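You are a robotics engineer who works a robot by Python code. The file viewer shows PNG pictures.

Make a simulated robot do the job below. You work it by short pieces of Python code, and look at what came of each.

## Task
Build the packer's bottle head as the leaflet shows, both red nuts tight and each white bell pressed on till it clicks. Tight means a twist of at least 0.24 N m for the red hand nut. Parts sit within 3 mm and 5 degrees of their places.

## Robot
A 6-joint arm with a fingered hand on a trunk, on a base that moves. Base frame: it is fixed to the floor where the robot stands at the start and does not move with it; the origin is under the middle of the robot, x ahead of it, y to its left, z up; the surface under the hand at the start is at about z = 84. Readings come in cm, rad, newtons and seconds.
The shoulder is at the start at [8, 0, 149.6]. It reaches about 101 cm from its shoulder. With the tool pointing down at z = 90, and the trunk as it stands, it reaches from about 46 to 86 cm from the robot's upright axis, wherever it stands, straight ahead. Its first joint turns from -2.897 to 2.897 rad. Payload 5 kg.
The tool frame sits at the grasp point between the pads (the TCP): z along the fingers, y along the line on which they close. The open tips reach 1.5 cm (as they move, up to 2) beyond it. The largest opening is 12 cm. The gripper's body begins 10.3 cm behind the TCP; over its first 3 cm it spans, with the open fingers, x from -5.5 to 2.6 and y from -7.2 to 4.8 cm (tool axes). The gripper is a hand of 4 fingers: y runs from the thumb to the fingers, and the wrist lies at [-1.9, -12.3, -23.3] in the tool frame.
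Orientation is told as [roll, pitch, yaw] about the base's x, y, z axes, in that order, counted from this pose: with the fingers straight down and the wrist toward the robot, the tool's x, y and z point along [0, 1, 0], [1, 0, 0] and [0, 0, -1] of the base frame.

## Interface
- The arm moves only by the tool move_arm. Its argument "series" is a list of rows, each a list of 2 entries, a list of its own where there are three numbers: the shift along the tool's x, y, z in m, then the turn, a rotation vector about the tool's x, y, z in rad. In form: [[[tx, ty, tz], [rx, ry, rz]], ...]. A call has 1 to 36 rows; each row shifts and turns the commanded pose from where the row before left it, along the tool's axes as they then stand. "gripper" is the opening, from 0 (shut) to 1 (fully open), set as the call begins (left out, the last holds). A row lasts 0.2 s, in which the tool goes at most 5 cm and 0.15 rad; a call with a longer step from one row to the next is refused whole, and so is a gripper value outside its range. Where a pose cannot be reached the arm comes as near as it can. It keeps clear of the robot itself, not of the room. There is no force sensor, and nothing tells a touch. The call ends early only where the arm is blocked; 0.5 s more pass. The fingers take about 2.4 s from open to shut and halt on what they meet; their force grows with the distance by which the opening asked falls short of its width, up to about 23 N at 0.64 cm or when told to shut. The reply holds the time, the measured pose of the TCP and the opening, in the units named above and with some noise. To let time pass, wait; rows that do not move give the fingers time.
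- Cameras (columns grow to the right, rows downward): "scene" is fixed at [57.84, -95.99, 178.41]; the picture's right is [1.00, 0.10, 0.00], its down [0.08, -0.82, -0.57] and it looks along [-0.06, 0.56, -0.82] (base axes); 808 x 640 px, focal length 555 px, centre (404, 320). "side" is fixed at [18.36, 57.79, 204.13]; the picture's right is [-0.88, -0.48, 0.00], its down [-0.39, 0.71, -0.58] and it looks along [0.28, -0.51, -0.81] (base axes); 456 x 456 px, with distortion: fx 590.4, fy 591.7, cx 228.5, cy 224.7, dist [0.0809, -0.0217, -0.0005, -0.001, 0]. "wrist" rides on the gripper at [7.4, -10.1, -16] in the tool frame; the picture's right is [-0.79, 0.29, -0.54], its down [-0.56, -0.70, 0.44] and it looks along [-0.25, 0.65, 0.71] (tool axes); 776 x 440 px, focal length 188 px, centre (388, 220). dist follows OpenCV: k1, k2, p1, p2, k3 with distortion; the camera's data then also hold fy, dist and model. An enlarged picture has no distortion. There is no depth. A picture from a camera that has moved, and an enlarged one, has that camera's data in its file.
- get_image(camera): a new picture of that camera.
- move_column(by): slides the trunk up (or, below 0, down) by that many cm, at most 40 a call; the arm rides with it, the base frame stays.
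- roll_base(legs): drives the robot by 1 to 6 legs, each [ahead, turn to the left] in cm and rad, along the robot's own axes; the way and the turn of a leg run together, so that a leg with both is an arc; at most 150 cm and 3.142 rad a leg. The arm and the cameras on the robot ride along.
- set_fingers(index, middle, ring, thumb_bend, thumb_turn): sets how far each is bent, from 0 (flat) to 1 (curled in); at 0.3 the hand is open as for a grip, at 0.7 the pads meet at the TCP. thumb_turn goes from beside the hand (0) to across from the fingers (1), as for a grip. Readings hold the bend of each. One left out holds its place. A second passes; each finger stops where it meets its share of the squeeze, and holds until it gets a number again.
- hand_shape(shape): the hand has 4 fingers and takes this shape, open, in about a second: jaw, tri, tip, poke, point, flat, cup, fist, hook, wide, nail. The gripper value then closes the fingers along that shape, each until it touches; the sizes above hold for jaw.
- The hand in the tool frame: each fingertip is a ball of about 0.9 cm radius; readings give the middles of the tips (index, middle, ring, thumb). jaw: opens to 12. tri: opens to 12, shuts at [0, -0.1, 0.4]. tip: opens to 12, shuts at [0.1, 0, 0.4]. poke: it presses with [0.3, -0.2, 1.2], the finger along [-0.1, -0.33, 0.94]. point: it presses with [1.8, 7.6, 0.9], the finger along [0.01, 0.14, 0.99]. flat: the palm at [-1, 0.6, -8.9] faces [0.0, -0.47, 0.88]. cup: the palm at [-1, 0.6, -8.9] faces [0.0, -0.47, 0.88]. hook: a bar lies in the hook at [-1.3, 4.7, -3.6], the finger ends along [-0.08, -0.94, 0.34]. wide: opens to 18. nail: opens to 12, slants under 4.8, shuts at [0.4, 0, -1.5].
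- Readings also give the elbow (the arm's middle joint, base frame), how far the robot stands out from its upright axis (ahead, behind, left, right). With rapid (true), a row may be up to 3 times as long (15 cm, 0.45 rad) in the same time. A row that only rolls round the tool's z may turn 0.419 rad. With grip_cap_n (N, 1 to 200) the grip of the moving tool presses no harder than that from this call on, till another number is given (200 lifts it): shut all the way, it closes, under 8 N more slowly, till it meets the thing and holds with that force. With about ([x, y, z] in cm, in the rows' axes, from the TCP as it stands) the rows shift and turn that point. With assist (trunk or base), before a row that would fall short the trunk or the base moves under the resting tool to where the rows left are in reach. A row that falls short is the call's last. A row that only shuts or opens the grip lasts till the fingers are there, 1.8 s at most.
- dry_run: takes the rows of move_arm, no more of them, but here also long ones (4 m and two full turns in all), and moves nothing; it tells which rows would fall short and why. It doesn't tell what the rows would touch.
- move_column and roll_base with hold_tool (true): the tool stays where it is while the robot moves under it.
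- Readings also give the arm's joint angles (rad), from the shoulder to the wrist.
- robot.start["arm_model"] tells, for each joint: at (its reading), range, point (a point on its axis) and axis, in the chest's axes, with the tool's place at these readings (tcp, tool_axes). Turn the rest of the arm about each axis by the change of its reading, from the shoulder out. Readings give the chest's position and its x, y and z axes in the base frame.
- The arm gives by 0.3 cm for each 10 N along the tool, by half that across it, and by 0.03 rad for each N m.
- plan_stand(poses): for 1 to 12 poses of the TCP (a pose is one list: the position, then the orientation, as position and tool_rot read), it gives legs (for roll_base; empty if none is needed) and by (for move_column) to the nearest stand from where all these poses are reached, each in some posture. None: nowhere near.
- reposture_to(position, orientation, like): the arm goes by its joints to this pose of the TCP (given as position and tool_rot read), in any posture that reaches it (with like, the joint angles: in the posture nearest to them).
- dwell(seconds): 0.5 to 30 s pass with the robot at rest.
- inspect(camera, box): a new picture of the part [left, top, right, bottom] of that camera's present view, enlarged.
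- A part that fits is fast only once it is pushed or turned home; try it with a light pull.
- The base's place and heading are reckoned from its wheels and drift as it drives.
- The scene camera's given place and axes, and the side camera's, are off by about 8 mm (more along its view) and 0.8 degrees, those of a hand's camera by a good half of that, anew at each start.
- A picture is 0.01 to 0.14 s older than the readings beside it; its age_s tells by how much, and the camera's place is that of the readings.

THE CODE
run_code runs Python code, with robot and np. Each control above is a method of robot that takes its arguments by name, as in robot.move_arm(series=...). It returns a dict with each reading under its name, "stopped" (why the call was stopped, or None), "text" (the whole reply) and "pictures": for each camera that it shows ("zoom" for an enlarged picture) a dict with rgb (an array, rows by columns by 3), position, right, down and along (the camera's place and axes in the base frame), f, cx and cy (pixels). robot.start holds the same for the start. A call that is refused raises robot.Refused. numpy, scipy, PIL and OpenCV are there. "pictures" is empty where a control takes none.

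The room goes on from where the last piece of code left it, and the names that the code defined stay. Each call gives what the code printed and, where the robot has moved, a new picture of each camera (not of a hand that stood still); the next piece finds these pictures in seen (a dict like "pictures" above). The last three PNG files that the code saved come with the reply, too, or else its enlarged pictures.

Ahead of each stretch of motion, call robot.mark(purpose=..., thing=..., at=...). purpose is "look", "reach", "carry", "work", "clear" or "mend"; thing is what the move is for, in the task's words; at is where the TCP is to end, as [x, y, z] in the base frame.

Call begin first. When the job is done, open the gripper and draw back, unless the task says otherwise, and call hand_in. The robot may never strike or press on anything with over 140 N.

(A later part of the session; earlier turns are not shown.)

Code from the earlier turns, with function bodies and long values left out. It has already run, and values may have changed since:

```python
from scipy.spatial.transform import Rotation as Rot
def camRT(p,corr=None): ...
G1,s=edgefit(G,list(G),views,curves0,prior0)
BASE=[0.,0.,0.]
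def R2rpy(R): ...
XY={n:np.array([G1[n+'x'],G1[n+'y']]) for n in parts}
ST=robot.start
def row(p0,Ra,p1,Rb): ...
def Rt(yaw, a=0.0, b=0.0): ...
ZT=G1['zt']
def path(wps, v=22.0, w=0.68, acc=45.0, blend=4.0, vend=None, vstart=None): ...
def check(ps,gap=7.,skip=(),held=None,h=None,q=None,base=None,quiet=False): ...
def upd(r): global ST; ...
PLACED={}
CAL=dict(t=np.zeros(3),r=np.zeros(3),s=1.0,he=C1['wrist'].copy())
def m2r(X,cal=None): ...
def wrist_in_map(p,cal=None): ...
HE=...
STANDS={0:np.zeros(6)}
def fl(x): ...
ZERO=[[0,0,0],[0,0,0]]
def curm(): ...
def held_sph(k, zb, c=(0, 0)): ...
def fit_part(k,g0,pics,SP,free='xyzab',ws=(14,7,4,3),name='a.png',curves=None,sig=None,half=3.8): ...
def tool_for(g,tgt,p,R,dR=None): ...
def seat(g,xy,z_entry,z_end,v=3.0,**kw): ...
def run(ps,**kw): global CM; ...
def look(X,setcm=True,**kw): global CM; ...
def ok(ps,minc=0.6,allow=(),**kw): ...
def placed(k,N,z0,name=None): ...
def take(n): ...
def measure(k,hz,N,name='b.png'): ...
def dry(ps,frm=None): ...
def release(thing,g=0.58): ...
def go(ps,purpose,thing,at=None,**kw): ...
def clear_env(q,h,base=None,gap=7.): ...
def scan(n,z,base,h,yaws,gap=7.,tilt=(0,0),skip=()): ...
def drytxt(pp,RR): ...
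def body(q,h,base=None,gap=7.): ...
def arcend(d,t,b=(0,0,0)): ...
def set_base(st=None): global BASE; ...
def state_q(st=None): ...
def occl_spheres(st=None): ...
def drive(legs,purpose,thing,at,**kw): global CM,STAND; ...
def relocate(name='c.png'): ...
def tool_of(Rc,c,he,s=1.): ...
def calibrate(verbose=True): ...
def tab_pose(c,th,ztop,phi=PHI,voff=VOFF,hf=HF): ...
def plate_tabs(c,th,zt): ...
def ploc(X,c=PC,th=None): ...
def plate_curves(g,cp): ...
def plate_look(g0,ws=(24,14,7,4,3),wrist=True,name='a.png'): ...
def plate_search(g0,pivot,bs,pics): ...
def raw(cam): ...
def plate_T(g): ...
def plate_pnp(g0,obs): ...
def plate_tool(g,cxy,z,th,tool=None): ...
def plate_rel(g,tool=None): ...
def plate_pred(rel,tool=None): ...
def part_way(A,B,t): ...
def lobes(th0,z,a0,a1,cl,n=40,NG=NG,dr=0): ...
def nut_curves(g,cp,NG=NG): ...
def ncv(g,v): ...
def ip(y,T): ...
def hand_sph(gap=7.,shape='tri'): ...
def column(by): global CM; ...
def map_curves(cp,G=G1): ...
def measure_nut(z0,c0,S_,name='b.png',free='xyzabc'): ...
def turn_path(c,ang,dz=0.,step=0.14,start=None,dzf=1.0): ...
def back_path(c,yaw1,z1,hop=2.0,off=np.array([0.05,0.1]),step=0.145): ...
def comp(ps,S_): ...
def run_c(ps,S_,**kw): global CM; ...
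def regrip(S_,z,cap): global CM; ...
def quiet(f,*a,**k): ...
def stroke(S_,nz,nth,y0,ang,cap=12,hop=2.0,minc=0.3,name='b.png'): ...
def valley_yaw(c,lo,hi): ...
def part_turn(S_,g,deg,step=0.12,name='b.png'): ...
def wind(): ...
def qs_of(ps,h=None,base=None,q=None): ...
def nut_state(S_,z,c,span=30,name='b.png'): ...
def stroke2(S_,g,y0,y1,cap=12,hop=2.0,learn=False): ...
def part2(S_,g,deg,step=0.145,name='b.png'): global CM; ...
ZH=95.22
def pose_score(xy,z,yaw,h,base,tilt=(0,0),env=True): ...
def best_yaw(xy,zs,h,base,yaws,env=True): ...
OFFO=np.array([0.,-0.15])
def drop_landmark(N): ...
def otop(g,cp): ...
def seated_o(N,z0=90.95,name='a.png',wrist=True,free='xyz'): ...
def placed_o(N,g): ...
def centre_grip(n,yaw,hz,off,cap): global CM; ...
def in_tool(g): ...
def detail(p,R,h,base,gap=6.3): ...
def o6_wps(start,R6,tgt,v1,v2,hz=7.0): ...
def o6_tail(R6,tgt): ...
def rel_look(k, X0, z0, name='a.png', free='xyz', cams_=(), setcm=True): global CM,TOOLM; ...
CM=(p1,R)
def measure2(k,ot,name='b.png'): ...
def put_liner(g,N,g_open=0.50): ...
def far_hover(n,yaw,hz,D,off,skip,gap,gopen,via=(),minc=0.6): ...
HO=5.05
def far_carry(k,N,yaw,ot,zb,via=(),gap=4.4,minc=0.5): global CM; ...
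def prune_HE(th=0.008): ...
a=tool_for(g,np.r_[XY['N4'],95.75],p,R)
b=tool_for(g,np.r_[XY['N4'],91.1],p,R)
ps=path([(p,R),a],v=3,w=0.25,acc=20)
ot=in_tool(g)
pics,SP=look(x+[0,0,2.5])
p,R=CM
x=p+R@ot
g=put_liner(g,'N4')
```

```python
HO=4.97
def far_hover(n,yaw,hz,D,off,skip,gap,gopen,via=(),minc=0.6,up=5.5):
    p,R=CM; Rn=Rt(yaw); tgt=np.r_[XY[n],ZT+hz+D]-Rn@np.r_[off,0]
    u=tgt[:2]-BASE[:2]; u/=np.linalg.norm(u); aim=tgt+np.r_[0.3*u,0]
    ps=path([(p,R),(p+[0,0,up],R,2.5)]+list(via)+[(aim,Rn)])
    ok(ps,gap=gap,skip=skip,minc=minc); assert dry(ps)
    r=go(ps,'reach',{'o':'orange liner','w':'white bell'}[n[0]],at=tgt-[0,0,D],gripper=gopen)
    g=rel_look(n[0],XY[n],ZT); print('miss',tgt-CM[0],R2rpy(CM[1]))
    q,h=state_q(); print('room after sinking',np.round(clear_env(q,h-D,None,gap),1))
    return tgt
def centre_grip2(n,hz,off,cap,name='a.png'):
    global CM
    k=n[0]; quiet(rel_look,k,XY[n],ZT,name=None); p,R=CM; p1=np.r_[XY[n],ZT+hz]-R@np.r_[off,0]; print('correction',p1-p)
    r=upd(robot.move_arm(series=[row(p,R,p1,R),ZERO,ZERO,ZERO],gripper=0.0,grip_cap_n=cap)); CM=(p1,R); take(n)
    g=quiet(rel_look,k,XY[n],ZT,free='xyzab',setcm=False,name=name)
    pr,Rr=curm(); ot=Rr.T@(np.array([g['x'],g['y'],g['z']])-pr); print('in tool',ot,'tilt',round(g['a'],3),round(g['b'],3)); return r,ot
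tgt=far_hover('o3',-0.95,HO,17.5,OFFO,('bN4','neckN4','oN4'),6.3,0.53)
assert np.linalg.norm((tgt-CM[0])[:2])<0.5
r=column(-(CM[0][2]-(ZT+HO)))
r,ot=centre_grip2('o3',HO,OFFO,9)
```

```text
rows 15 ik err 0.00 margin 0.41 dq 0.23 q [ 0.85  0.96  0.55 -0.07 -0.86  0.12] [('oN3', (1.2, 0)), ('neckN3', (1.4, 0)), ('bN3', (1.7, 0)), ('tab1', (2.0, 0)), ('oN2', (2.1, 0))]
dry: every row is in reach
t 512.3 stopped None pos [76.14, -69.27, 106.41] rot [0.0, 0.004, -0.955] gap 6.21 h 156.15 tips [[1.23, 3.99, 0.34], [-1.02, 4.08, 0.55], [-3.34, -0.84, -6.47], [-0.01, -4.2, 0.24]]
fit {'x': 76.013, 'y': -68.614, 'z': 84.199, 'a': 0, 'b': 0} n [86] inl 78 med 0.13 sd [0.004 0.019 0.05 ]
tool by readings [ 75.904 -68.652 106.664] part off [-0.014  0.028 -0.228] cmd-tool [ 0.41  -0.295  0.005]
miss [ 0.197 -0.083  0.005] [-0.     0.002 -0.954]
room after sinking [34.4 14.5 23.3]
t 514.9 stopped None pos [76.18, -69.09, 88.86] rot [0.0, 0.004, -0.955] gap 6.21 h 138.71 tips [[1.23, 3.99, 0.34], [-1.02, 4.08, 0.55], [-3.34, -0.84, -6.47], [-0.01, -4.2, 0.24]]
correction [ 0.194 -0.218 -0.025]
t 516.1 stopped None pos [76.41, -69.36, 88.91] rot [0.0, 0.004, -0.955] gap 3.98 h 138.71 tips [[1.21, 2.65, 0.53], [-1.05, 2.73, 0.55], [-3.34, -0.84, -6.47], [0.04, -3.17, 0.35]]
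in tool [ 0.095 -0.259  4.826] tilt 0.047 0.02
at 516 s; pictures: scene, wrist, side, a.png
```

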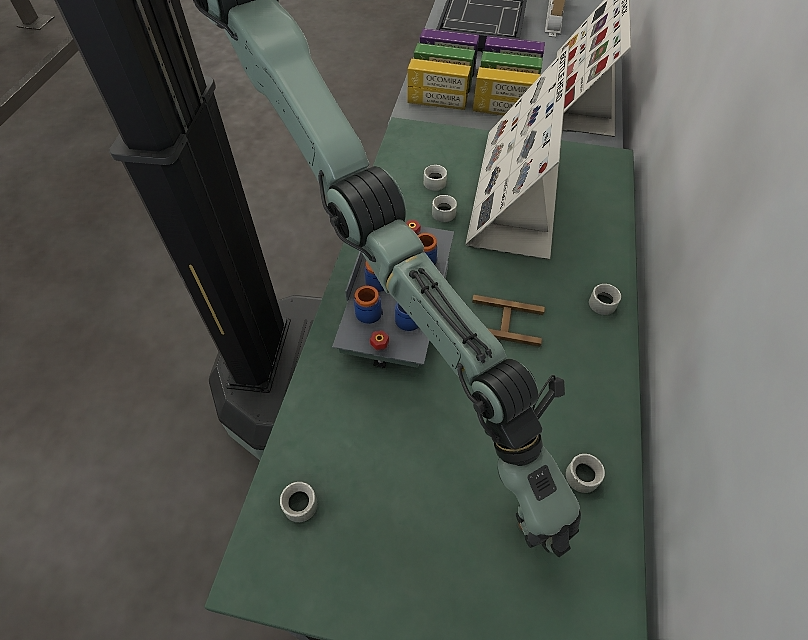

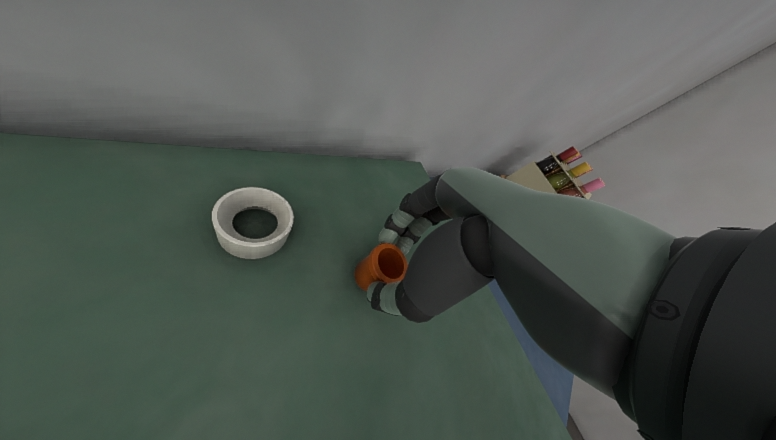

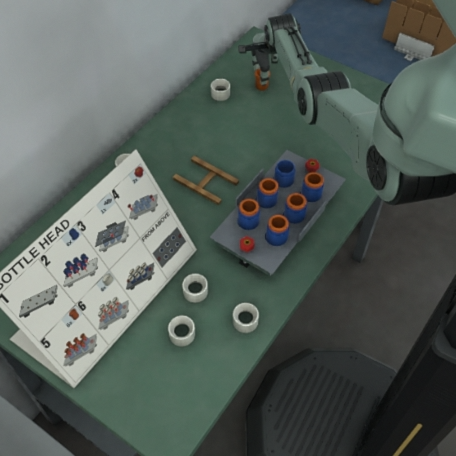

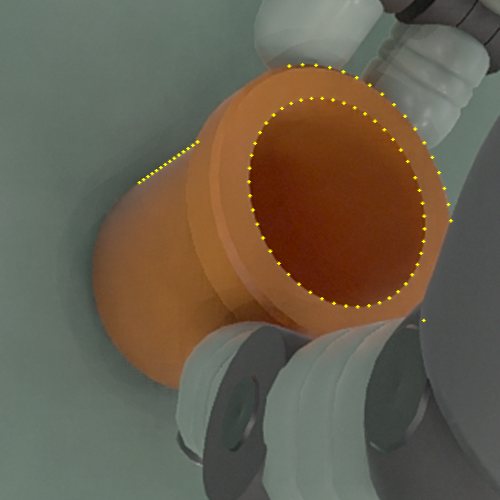

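```python
ot[2]=max(ot[2],4.95)
r=far_carry('o','N6',-1.0,ot,ZH+0.85)
g=measure2('o',ot); print(XY['N6'])
```

```text
t 518.8 stopped None pos [76.42, -69.39, 106.3] rot [0.0, 0.004, -0.955] gap 3.77 h 155.94 tips [[1.14, 2.38, 0.4], [-1.22, 2.59, 0.42], [-3.33, -0.44, -7.85], [-0.03, -3.12, 0.26]]
[ 76.201 -68.775 106.71 ] [-0.001  0.    -0.955]
rows 12 ik err 0.00 margin 0.41 dq 0.23 q [ 0.67 -0.22  2.16 -0.2  -1.32  0.31] [('held-neckN6', (0.8, 12)), ('held-bN6', (2.0, 12)), ('held-oN5', (3.5, 12)), ('held-oN4', (3.5, 12)), ('held-neckN4', (3.6, 12))]
dry: every row is in reach
t 521.8 stopped None pos [52.75, -35.04, 100.7] rot [0.003, 0.006, -1.002] gap 3.68 h 155.94 tips [[1.14, 2.38, 0.4], [-1.05, 2.67, 0.42], [-3.33, -0.44, -7.85], [-0.03, -3.12, 0.26]]
wrist fit 376 inliers 331 median 0.15 corr [ 0.02  -0.069  0.002 -0.001 -0.001  0.001] sd [0.004 0.004 0.003]
cal {'t': [-0.0675, 0.2171, 0.3702], 'r': [0.0005, -0.0005, 0.0044], 's': 0.9948, 'he': [0.0192, -0.3753, 0.3546, 0.0048, 0.0042, -0.0066]} rms 0.60
tool [ 52.531 -34.826 101.073] [ 0.002  0.002 -1.002] cmd-tool [-0.033  0.311 -0.053] [-0.002  0.001  0.002]
fit {'x': 52.78, 'y': -34.35, 'z': 96.275, 'a': 0.082, 'b': -0.079} n [18, 42, 79] inl 140 med 0.21 sd [0.006 0.015 0.006 0.003 0.001]
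in tool [ 0.458 -0.26   4.799]
[ 52.438 -34.245]
at 522 s; pictures: scene, wrist, side, b.png
```

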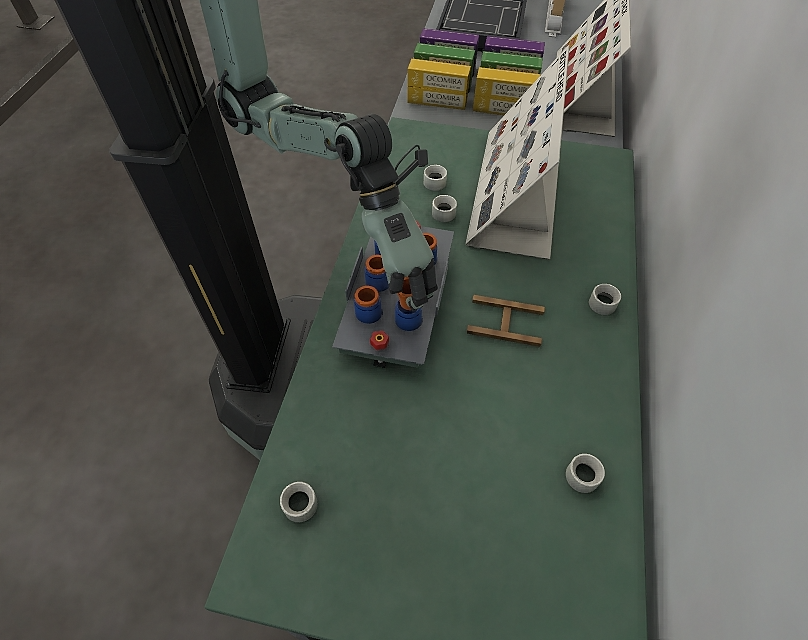

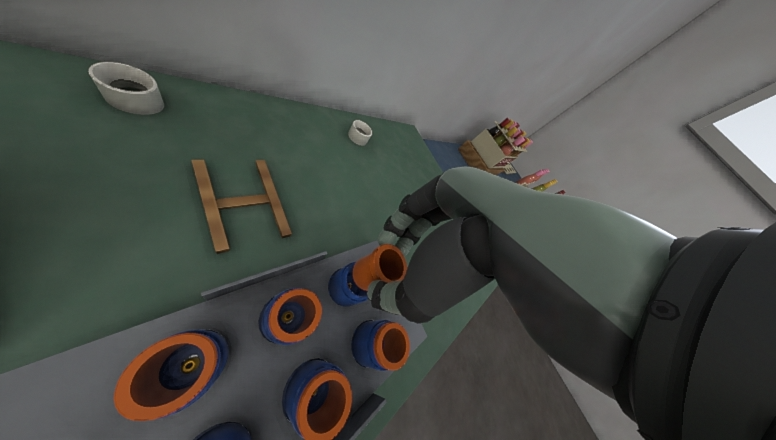

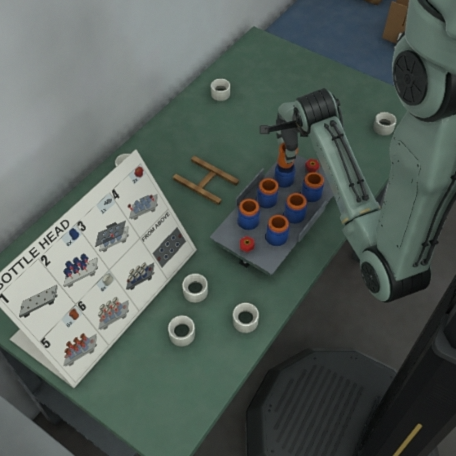

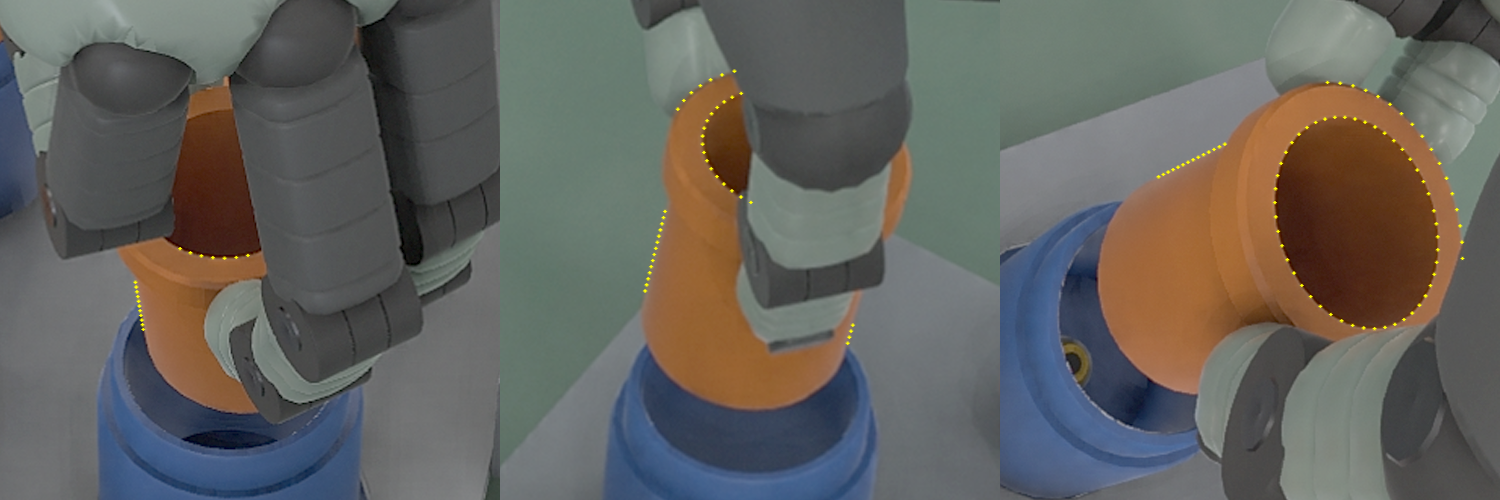

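```python
p,R=TOOLM; a=tool_for(g,np.r_[XY['N6'],95.75],p,R); b=tool_for(g,np.r_[XY['N6'],91.1],p,R)
ps=path([(p,R),a],v=3,w=0.25,acc=20); check(ps+[b],gap=5.8,skip=('bN6','neckN6')); assert dry(ps+path([a,b],v=4.5)[1:])
ot=in_tool(g); r=run(ps)
g=measure2('o',ot,name='c.png'); print(XY['N6'])
assert np.hypot(g['a'],g['b'])<0.04
g=put_liner(g,'N6')
```

```text
rows 4 ik err 0.00 margin 0.41 dq 0.13 q [ 0.57 -0.24  2.01 -0.36 -1.2   0.41] [('oN4', (1.8, 4)), ('neckN4', (2.0, 4)), ('bN4', (2.2, 4)), ('bN5', (3.0, 4)), ('neckN5', (3.0, 4))]
dry: every row is in reach
t 522.8 stopped None pos [52.69, -34.54, 100.36] rot [-0.108, -0.027, -1.0] gap 3.68 h 155.99 tips [[1.14, 2.38, 0.4], [-1.05, 2.67, 0.42], [-3.33, -0.44, -7.85], [-0.03, -3.12, 0.26]]
wrist fit 385 inliers 337 median 0.18 corr [-0.003  0.029 -0.026 -0.    -0.001  0.001] sd [0.004 0.004 0.003]
cal {'t': [-0.072, 0.2191, 0.3709], 'r': [0.0004, -0.0004, 0.0044], 's': 0.9948, 'he': [0.0195, -0.3744, 0.3549, 0.0048, 0.0042, -0.0066]} rms 0.60
tool [ 52.461 -34.329 100.68 ] [-0.11  -0.029 -0.998] cmd-tool [ 0.108  0.006 -0.104] [ 0.003  0.002 -0.003]
fit {'x': 52.336, 'y': -34.276, 'z': 95.855, 'a': -0.004, 'b': -0.003} n [27, 37, 79] inl 132 med 0.23 sd [0.007 0.014 0.004 0.002 0.001]
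in tool [ 0.451 -0.252  4.8  ]
[ 52.438 -34.245]
t 524.4 stopped None pos [52.96, -34.49, 95.5] rot [-0.106, -0.027, -0.999] gap 3.67 h 156.0 tips [[1.14, 2.38, 0.4], [-1.05, 2.67, 0.42], [-3.33, -0.44, -7.85], [-0.03, -3.12, 0.26]]
liner N6 off [0.06  0.055] bottom 91.081 top 96.091
cmd-tool [-0.067 -0.053  0.088]
t 526.0 stopped None pos [52.94, -34.5, 95.5] rot [-0.114, -0.022, -0.998] gap 5.97 h 155.99 tips [[1.22, 3.78, 0.4], [-1.16, 3.87, 0.48], [-3.3, -0.81, -6.62], [-0.02, -4.12, 0.33]]
liner N6 off [0.036 0.048] bottom 90.972 top 95.982
at 526 s; pictures: scene, wrist, side, c.png, b.png, a.png
```

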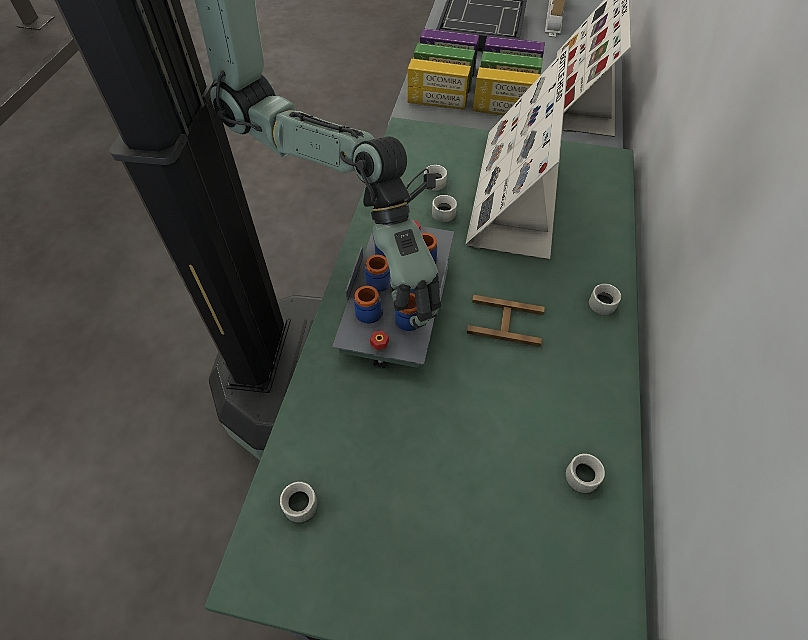

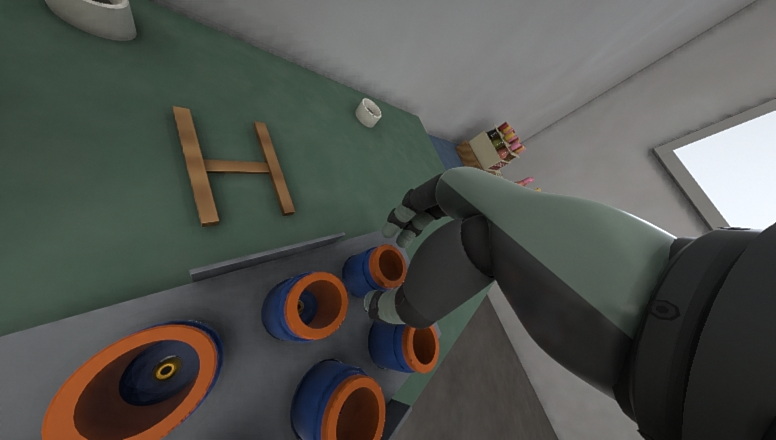

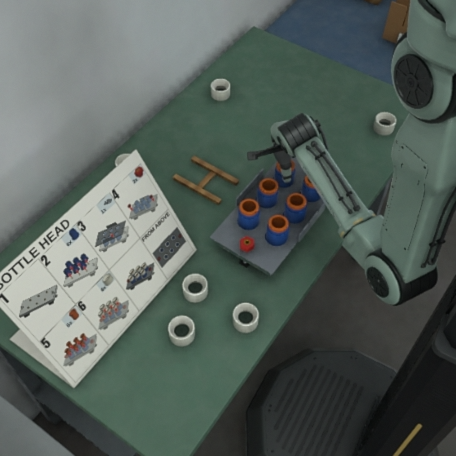

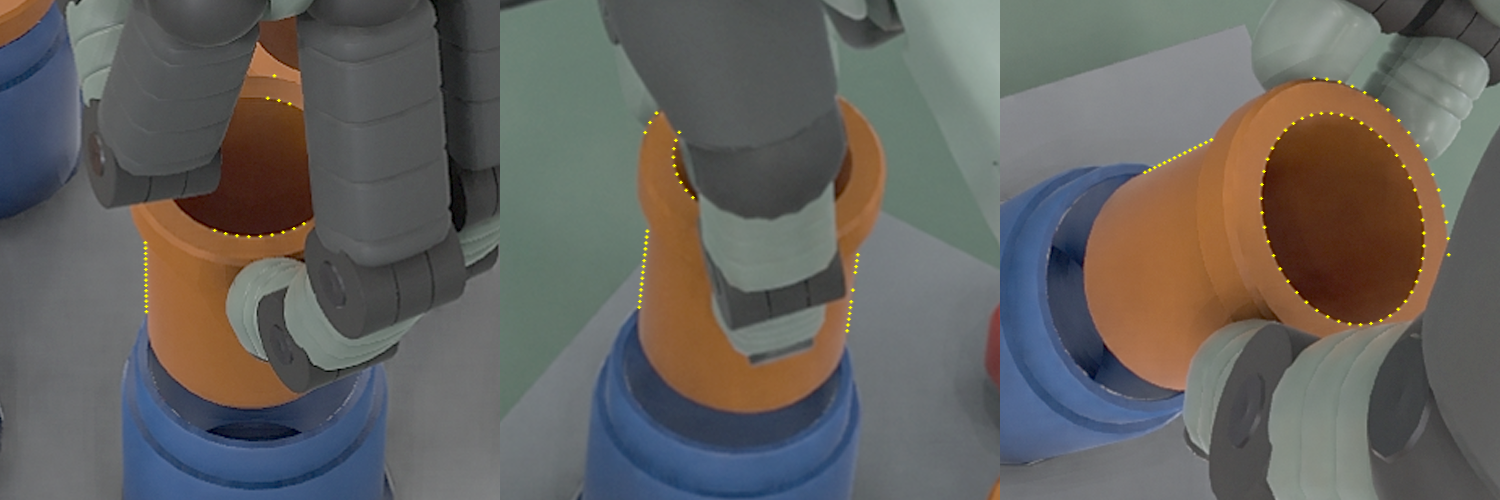

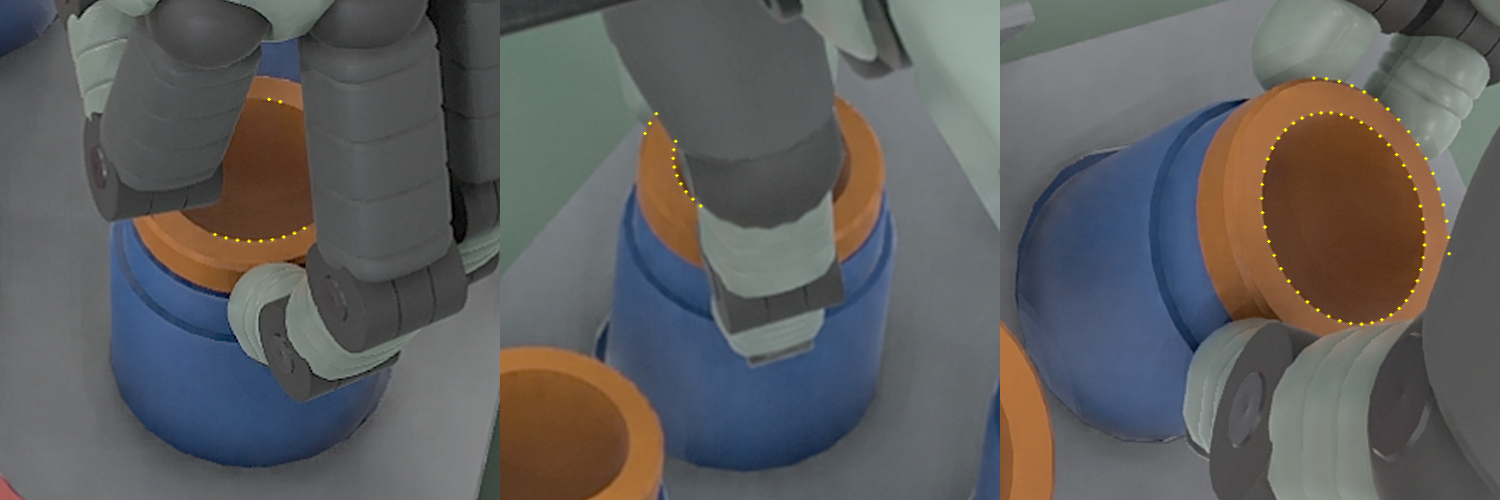

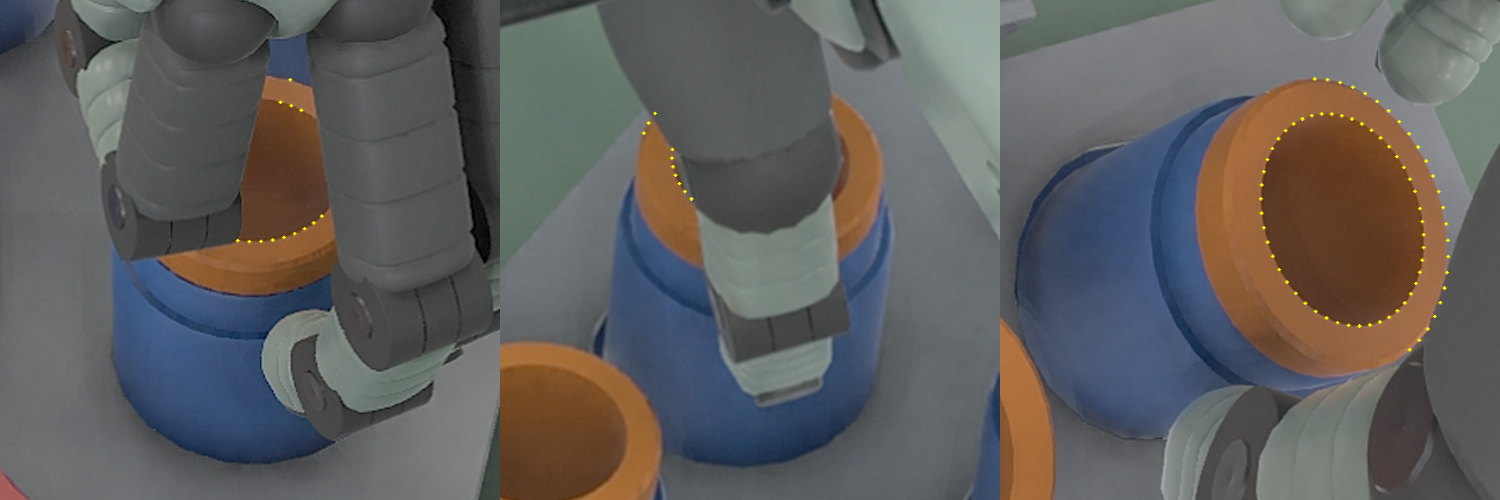

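```python
HW=2.9; OFFW=np.array([0.,-0.15])
for D in (19,21,23,25): scan('w2',ZT+HW+D,BASE,156.1,[-1.0,-0.85,-0.7,-0.55],gap=7.5)
for D in (6,9,12): scan('w3',ZT+HW+D,BASE,156.1,[-1.0,-0.85,-0.6,-0.3,0,0.3,0.6],gap=7.5)
scan('w3',ZT+HW,BASE,156.1-10,[-1.0,-0.85,-0.6,-0.3,0,0.3,0.6],gap=7.5)
for n in ('w4','w5','w6'): scan(n,ZT+HW,BASE,156.1,[0.4,0.67,0.9,1.2,1.5],gap=7.5)
scan('w1',ZT+HW,BASE,156.1,[-1.6,-1.3,-0.9],gap=7.5)
print(G1)
z=robot.inspect(camera='side',box=[40,225,200,385])
z=robot.inspect(camera='scene',box=[555,440,615,500])
```

```text
w2 h 156.1 -1.0:m0.48 q2=0.97 L9.0 W6.9 O9.0 | -0.8:m0.50 q2=0.96 L9.0 W6.4 O9.0 | -0.7:m0.48 q2=0.97 L9.0 W6.1 O9.0 | -0.6:m0.38 q2=1.02 L9.0 W5.4 O9.0
w2 h 156.1 -1.0:m0.58 q2=0.95 L9.0 W6.9 O9.0 | -0.8:m0.60 q2=0.94 L9.0 W6.4 O9.0 | -0.7:m0.58 q2=0.95 L9.0 W6.1 O9.0 | -0.6:m0.52 q2=0.98 L9.0 W5.4 O9.0
w2 h 156.1 -1.0:m0.66 q2=0.94 L9.0 W6.9 O9.0 | -0.8:m0.68 q2=0.93 L9.0 W6.4 O9.0 | -0.7:m0.66 q2=0.94 L9.0 W6.1 O9.0 | -0.6:m0.60 q2=0.97 L9.0 W5.4 O9.0
w2 h 156.1 -1.0:m0.72 q2=0.94 L9.0 W6.9 O9.0 | -0.8:m0.74 q2=0.93 L9.0 W6.4 O9.0 | -0.7:m0.72 q2=0.94 L9.0 W6.1 O9.0 | -0.6:m0.67 q2=0.96 L9.0 W5.4 O9.0
w3 h 156.1 -1.0:m0.60 q2=0.71 L3.3 W4.0 O9.0 | -0.8:m0.71 q2=0.65 L3.3 W3.5 O9.0 | -0.6:m0.82 q2=0.60 L4.3 W2.7 O9.0 | -0.3:m0.84 q2=0.58 L3.9 W1.7 O9.0 | 0.0:m0.78 q2=0.62 L3.1 W1.3 O9.0 | 0.3:m0.59 q2=0.72 L6.0 W1.5 O9.0 | 0.6:X
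w3 h 156.1 -1.0:m0.77 q2=0.67 L5.4 W4.0 O9.0 | -0.8:m0.85 q2=0.63 L5.6 W3.5 O9.0 | -0.6:m0.94 q2=0.58 L6.5 W2.7 O9.0 | -0.3:m0.97 q2=0.56 L4.7 W1.7 O9.0 | 0.0:m0.91 q2=0.59 L4.1 W1.3 O9.0 | 0.3:m0.76 q2=0.68 L6.5 W1.5 O9.0 | 0.6:m0.42 q2=0.85 L9.0 W2.3 O9.0
w3 h 156.1 -1.0:m0.80 q2=0.65 L7.7 W4.0 O9.0 | -0.8:m0.85 q2=0.61 L7.9 W3.5 O9.0 | -0.6:m0.94 q2=0.57 L8.7 W2.7 O9.0 | -0.3:m0.99 q2=0.56 L6.6 W1.7 O9.0 | 0.0:m0.99 q2=0.58 L5.9 W1.3 O9.0 | 0.3:m0.89 q2=0.66 L7.5 W1.5 O9.0 | 0.6:m0.64 q2=0.79 L9.0 W2.3 O9.0
w3 h 146.1 -1.0:m0.81 q2=0.66 L-2.3 W4.0 O9.0 | -0.8:m0.89 q2=0.62 L-0.9 W3.5 O9.0 | -0.6:m0.98 q2=0.57 L1.7 W2.7 O9.0 | -0.3:m1.00 q2=0.56 L5.1 W1.7 O7.8 | 0.0:m0.95 q2=0.59 L5.0 W1.3 O6.9 | 0.3:m0.81 q2=0.67 L7.0 W1.5 O6.8 | 0.6:m0.51 q2=0.82 L9.0 W2.3 O7.4
w4 h 156.1 0.4:m0.51 q2=-0.64 L9.0 W9.0 O4.2 | 0.7:m0.55 q2=-0.60 L9.0 W9.0 O4.7 | 0.9:m0.59 q2=-0.55 L9.0 W9.0 O4.4 | 1.2:m0.64 q2=-0.46 L9.0 W9.0 O4.8 | 1.5:m0.48 q2=-0.37 L9.0 W9.0 O6.1
w5 h 156.1 0.4:m0.73 q2=-0.32 L1.5 W9.0 O5.4 | 0.7:m0.76 q2=-0.27 L2.1 W9.0 O5.3 | 0.9:m0.81 q2=-0.22 L2.8 W9.0 O4.1 | 1.2:m0.62 q2=-0.13 L3.8 W9.0 O2.8 | 1.5:m0.44 q2=-0.04 L5.0 W9.0 O2.1
w6 h 156.1 0.4:m0.74 q2=-0.30 L5.0 W9.0 O5.3 | 0.7:m0.75 q2=-0.29 L5.6 W9.0 O5.1 | 0.9:m0.78 q2=-0.25 L6.4 W9.0 O5.1 | 1.2:m0.82 q2=-0.18 L7.7 W9.0 O3.6 | 1.5:m0.63 q2=-0.09 L8.5 W9.0 O2.4
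w1 h 156.1 -1.6:m1.00 q2=0.38 L9.0 W9.0 O9.0 | -1.3:m0.99 q2=0.38 L9.0 W9.0 O9.0 | -0.9:m0.87 q2=0.46 L9.0 W9.0 O9.0
{'zt': np.float64(84.4272732828393), 'bh': np.float64(5.823047432464955), 'bi': np.float64(2.050199294095722), 'bo': np.float64(2.261053166150576), 'bb': 2.52, 'bf': np.float64(3.012297998293925), 'oh': np.float64(5.011231215360693), 'oi': np.float64(1.629348642282683), 'oo': np.float64(2.220528424062855), 'ob': 1.95, 'wh': np.float64(3.467778200686927), 'wo': np.float64(2.81687278912554), 'wi': np.float64(2.522034602588582), 'nh': np.float64(2.4293137575114536), 'nr': np.float64(0.7325317224222664), 'Bx': np.float64(49.36421968607391), 'By': np.float64(-25.926479253127457), 'Bth': np.float64(-0.11153756291689498), 'Bw': np.float64(15.256190541851234), 'Bl': np.float64(32.58679917187073), 'Bz': np.float64(89.45885863268703), 'pitch': np.float64(7.960363783893604), 'Nz': np.float64(90.64121019208248), 'Nr': np.float64(0.23459065810520285), 'Px': np.float64(72.0989888480166), 'Py': np.float64(-28.47137291970106), 'Pth': np.float64(-0.11141418014696274), 'Pw': np.float64(17.48166594703997), 'Pl': np.float64(34.22593590625456), 'Pz': np.float64(86.03459227477921), 'Hr': np.float64(2.6694022383221876), 'hr': np.float64(0.49028579007712764), 'Sd': np.float64(14.726718316785687), 'b1x': np.float64(40.66399726525468), 'b1y': np.float64(-52.64991223760312), 'b2x': np.float64(55.84468397461606), 'b2y': np.float64(-52.21988417891957), 'b3x': np.float64(74.05895062702247), 'b3y': np.float64(-54.443422315244746), 'b4x': np.float64(58.83118559187685), 'b4y': np.float64(-71.50804239992516), 'b5x': np.float64(47.25790558305655), 'b5y': np.float64(24.003865623269984), 'b6x': np.float64(94.87891425768515), 'b6y': np.float64(-4.418960303743165), 'o1x': np.float64(55.52822776645048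), 'o1y': np.float64(-61.70516782872319), 'o2x': np.float64(47.84658828561371), 'o2y': np.float64(-77.53670166719931), 'o3x': np.float64(76.0272677951222), 'o3y': np.float64(-68.64153964484966), 'o4x': np.float64(91.41774575570452), 'o4y': np.float64(-41.550980081463244), 'o5x': np.float64(57.538223785441154), 'o5y': np.float64(23.088117628038102), 'o6x': np.float64(90.0232355808868), 'o6y': np.float64(9.818883269782546), 'w1x': np.float64(37.95373231710452), 'w1y': np.float64(-69.71074976780262), 'w2x': np.float64(85.2294996000633), 'w2y': np.float64(-59.85143891952631), 'w3x': np.float64(92.43271820185721), 'w3y': np.float64(-21.72038289623034), 'w4x': np.float64(43.798806134053045), 'w4y': np.float64(2.6720077727803573), 'w5x': np.float64(57.44416463472941), 'w5y': np.float64(1.5910888611076075), 'w6x': np.float64(54.531687518141496), 'w6y': np.float64(12.195864254342995), 'n1x': np.float64(64.53698561615609), 'n1y': np.float64(-61.66423648170924), 'n2x': np.float64(43.50780472264934), 'n2y': np.float64(11.109493922878096), 'scene0': np.float64(-0.09652640361480597), 'scene1': np.float64(0.02806250628251801), 'scene2': np.float64(0.25269657319770583), 'scene3': np.float64(-0.011607936457203821), 'scene4': np.float64(9.695477822197728e-05), 'scene5': np.float64(0.006578961704842855), 'side0': np.float64(0.2938545745064251), 'side1': np.float64(0.02462323060850089), 'side2': np.float64(-0.20060054002638), 'side3': np.float64(-0.00726374565638442), 'side4': np.float64(-0.0016874330799872468), 'side5': np.float64(0.0009026575930826449), 'wrist0': np.float64(0.005043972816617941), 'wrist1': np.float64(-0.5568996733315654), 'wrist2': np.float64(0.17035021523718671), 'wrist3': np.float64(0.005107676429951573), 'wrist4': np.float64(0.003797785938590161), 'wrist5': np.float64(-0.004588443112669986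)}
at 526 s; pictures: 2074_zoom.png, 2075_zoom.png
```

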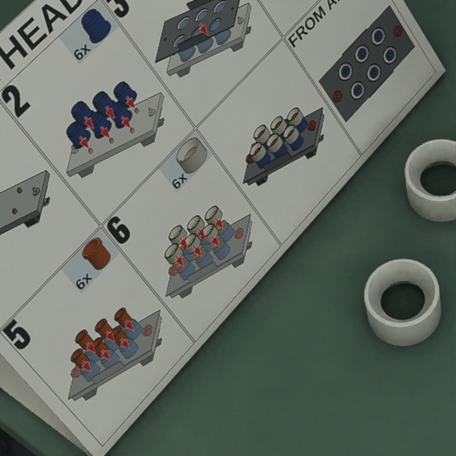

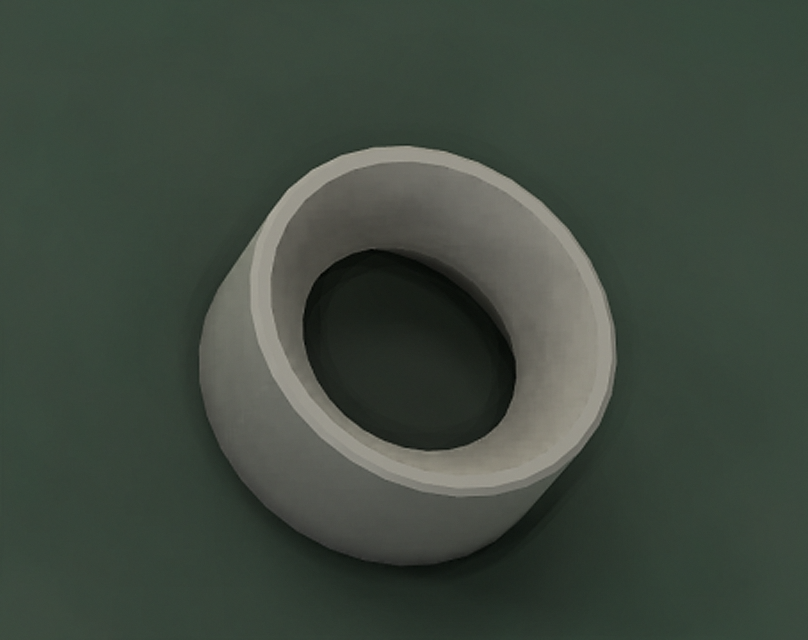

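```python
tgt=far_hover('w2',-0.87,HW,21.0,OFFW,('bN6','neckN6','oN6'),7.4,0.615,minc=0.5)
assert np.linalg.norm((tgt-CM[0])[:2])<0.5
r=column(-(CM[0][2]-(ZT+HW)))
r,ot=centre_grip2('w2',HW,OFFW,12)
```

```text
rows 13 ik err 0.00 margin 0.45 dq 0.24 q [ 0.68  0.97  0.57 -0.14 -0.91  0.23] [('oN4', (1.6, 0)), ('neckN4', (1.7, 0)), ('bN4', (1.9, 0)), ('bN5', (2.9, 0)), ('neckN5', (2.9, 0))]
dry: every row is in reach
t 529.2 stopped None pos [85.46, -60.69, 107.75] rot [0.002, 0.01, -0.873] gap 7.11 h 156.02 tips [[1.28, 4.58, 0.41], [-1.06, 4.61, 0.51], [-3.3, -0.81, -6.62], [0.0, -4.75, 0.29]]
fit {'x': 85.296, 'y': -59.908, 'z': 84.504, 'a': 0, 'b': 0} n [102] inl 104 med 0.12 sd [0.003 0.009 0.031]
tool by readings [ 85.139 -60.275 108.295] part off [ 0.066 -0.056  0.077] cmd-tool [0.495 0.074 0.109]
miss [0.254 0.253 0.109] [ 0.001  0.007 -0.871]
room after sinking [28.   6.  21.3]
t 532.1 stopped None pos [85.51, -60.77, 87.02] rot [0.002, 0.006, -0.875] gap 7.11 h 135.12 tips [[1.28, 4.58, 0.41], [-1.06, 4.61, 0.51], [-3.3, -0.81, -6.62], [0.0, -4.75, 0.29]]
correction [ 0.196  0.209 -0.276]
t 533.4 stopped None pos [85.68, -60.55, 86.69] rot [0.002, 0.006, -0.875] gap 5.14 h 135.12 tips [[1.18, 3.18, 0.46], [-1.08, 3.49, 0.39], [-3.3, -0.81, -6.62], [0.01, -3.79, 0.33]]
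in tool [ 0.01  -0.132  2.877] tilt 0.008 0.009
at 533 s; pictures: scene, wrist, side, a.png
```

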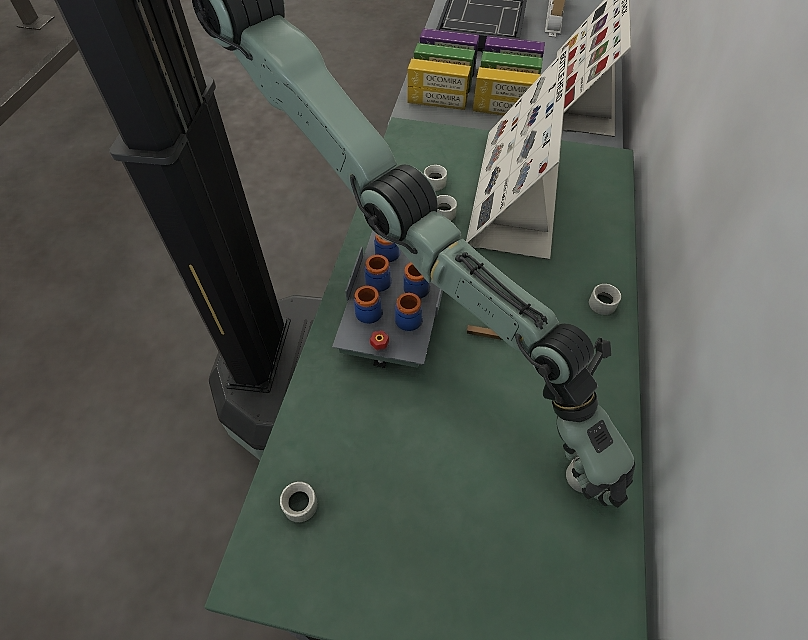

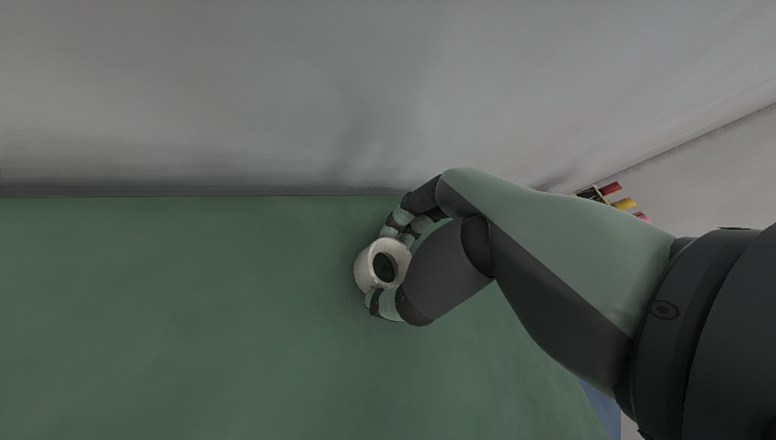

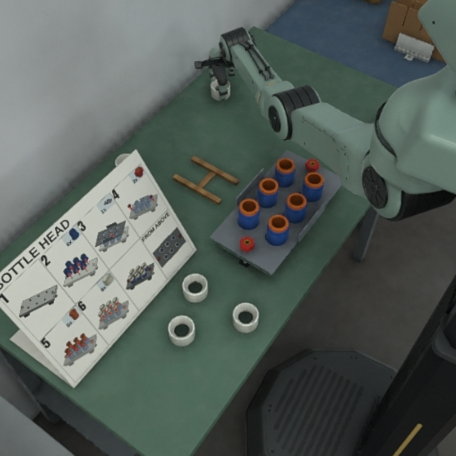

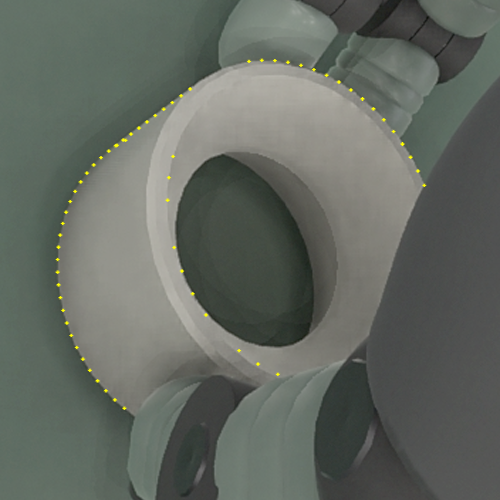

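```python
def far_carry(k,N,yaw,ot,zb,via=(),gap=4.4,minc=0.5,**kw):
    global CM
    thing={'o':'orange liner','w':'white bell'}[k]
    robot.mark(purpose='carry',thing=thing,at=fl(m2r(np.r_[XY[N],97.0])))
    r=column(ST['trunk travel left (down, up)'][1]); CM=curm(); print(CM[0],R2rpy(CM[1]))
    p,R=CM; Rn=Rt(yaw); t=np.r_[XY[N],zb]-Rn@ot; u=p[:2]-t[:2]; u/=np.linalg.norm(u)
    ps=path([(p,R)]+list(via)+[(t+np.r_[2.5*u,1.5],Rn,2.0),(t,Rn)])
    ok(ps,gap=gap,held=held_sph(k,ot[2],ot[:2]),minc=minc); assert dry(ps)
    return run(ps,**kw)
r=far_carry('w','N6',-0.95,ot,96.0+0.8,gap=5.6,gripper=0.0,grip_cap_n=200)
g=measure2('w',ot); print(XY['N6'],PLACED['oN6'])
```

```text
t 536.7 stopped None pos [85.72, -60.59, 107.5] rot [0.002, 0.006, -0.875] gap 4.78 h 156.02 tips [[1.1, 3.07, 0.54], [-1.11, 3.34, 0.49], [-3.37, -0.45, -7.7], [0.03, -3.54, 0.31]]
[ 85.45  -59.979 107.925] [ 0.002  0.004 -0.872]
rows 12 ik err 0.00 margin 0.44 dq 0.24 q [ 0.69 -0.23  2.13 -0.15 -1.27  0.25] [('held-oN6', (0.8, 12)), ('held-neckN6', (1.6, 12)), ('oN6', (2.5, 12)), ('held-bN6', (2.7, 12)), ('held-oN5', (3.1, 12))]
dry: every row is in reach
t 539.6 stopped None pos [52.6, -34.75, 99.29] rot [0.005, 0.0, -0.947] gap 4.51 h 156.02 tips [[1.26, 3.1, 0.52], [-1.22, 3.18, 0.47], [-3.37, -0.45, -7.7], [0.04, -3.46, 0.38]]
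wrist fit 316 inliers 278 median 0.15 corr [ 0.059 -0.006 -0.102 -0.001 -0.003  0.001] sd [0.009 0.005 0.006]
cal {'t': [-0.0862, 0.2193, 0.3704], 'r': [0.0001, -0.0004, 0.0044], 's': 0.9948, 'he': [0.0206, -0.3721, 0.3566, 0.0047, 0.0042, -0.0066]} rms 0.60
tool [ 52.327 -34.614  99.629] [ 0.001 -0.004 -0.946] cmd-tool [0.18  0.256 0.048] [ 0.003  0.004 -0.004]
fit {'x': 52.357, 'y': -34.512, 'z': 96.814, 'a': 0.001, 'b': -0.011} n [26, 74, 63] inl 140 med 0.33 sd [0.006 0.006 0.005 0.002 0.003]
in tool [ 0.08  -0.078  2.815]
[ 52.438 -34.245] ('o', array([ 52.474, -34.197]), 90.98)
at 540 s; pictures: scene, wrist, side, b.png
```

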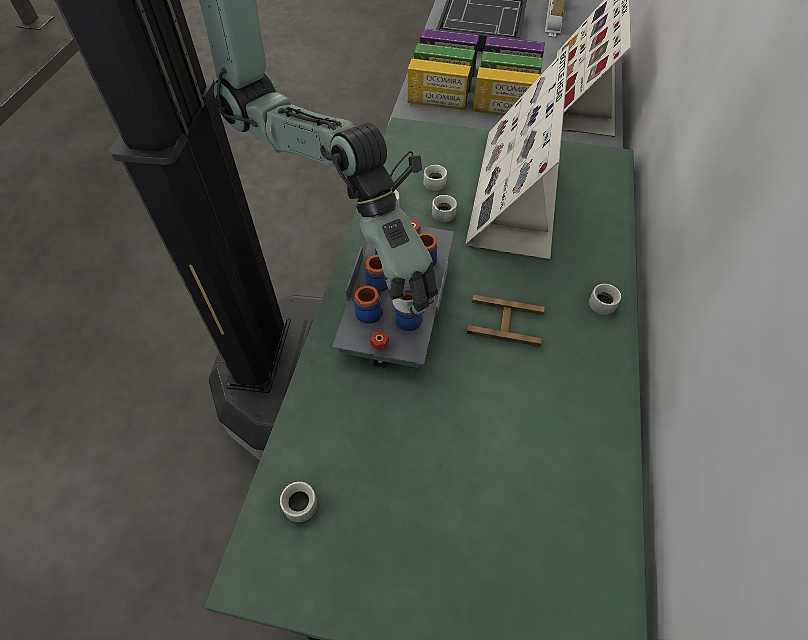

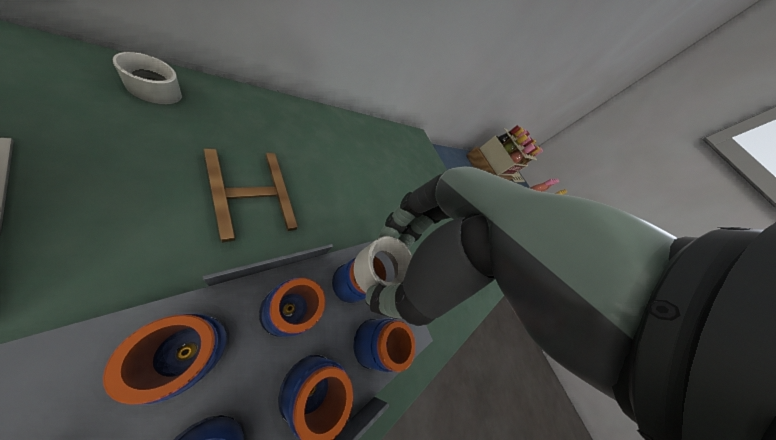

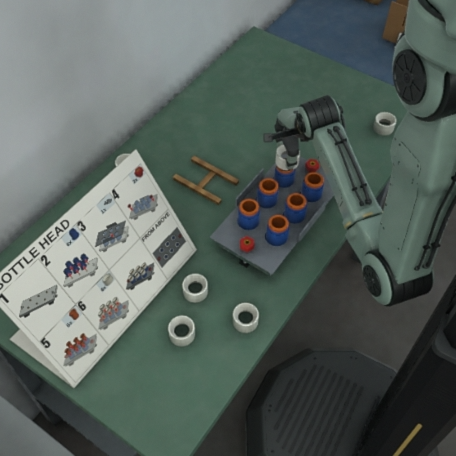

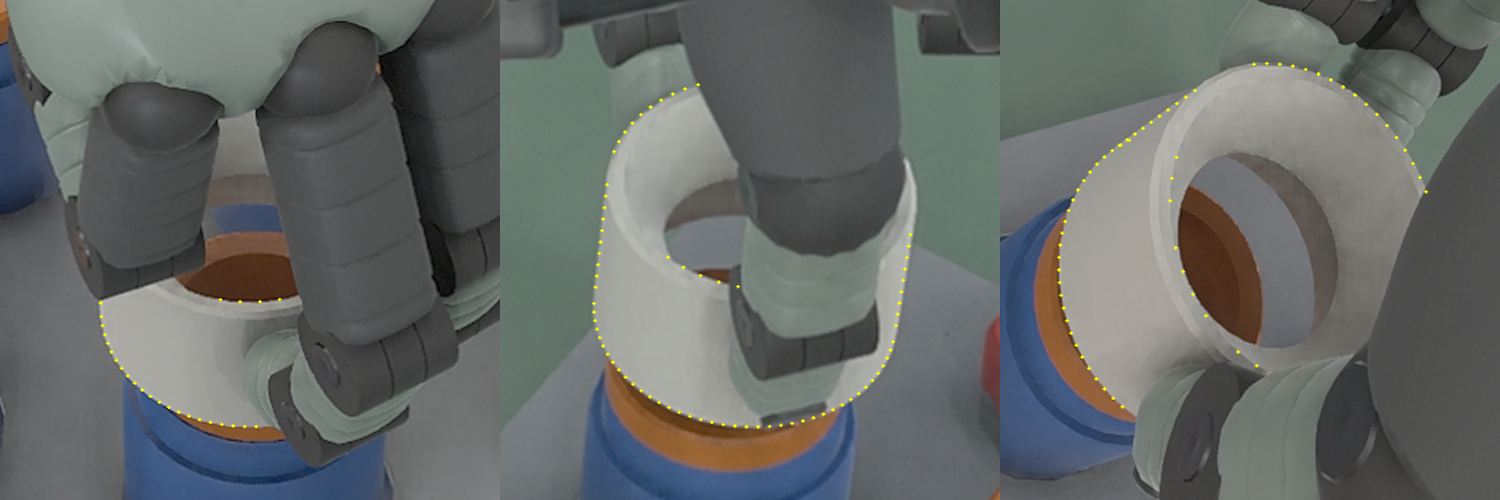

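```python
N='N6'; c=0.7*XY[N]+0.3*PLACED['o'+N][1]
ot=in_tool(g)
r=seat(g,c,96.3,94.55,v=3.0)
PLACED.pop('o'+N,None)
def bell_state(N,z0,name='a.png',free='xyzab'):
    cm=CM; pics,SP=quiet(look,np.r_[XY[N],z0+1.8],False)
    g=quiet(fit_part,'w',dict(x=XY[N][0],y=XY[N][1],z=z0,a=0,b=0),pics,SP,name=name,free=free,ws=(12,7,4,3)); p,R=TOOLM
    print('bell',N,'off',np.round([g['x']-XY[N][0],g['y']-XY[N][1]],3),'bottom %.3f'%g['z'],'tilt %.3f %.3f'%(g['a'],g['b']),'| cmd-tool',cm[0]-p,np.round(Rot.from_matrix(cm[1]@R.T).as_rotvec(),3),'in tool',R.T@(np.array([g['x'],g['y'],g['z']])-p)); return g
g=bell_state(N,94.6)
```

```text
t 541.0 stopped None pos [52.79, -34.58, 96.96] rot [-0.002, 0.005, -0.949] gap 4.51 h 156.0 tips [[1.26, 3.1, 0.52], [-1.22, 3.18, 0.47], [-3.37, -0.45, -7.7], [0.04, -3.45, 0.32]]
bell N6 off [0.066 0.021] bottom 94.627 tilt -0.001 0.008 | cmd-tool [-0.088 -0.016 -0.063] [-0.     0.002  0.   ] in tool [ 0.044 -0.091  2.802]
at 541 s; pictures: scene, wrist, side, a.png
```

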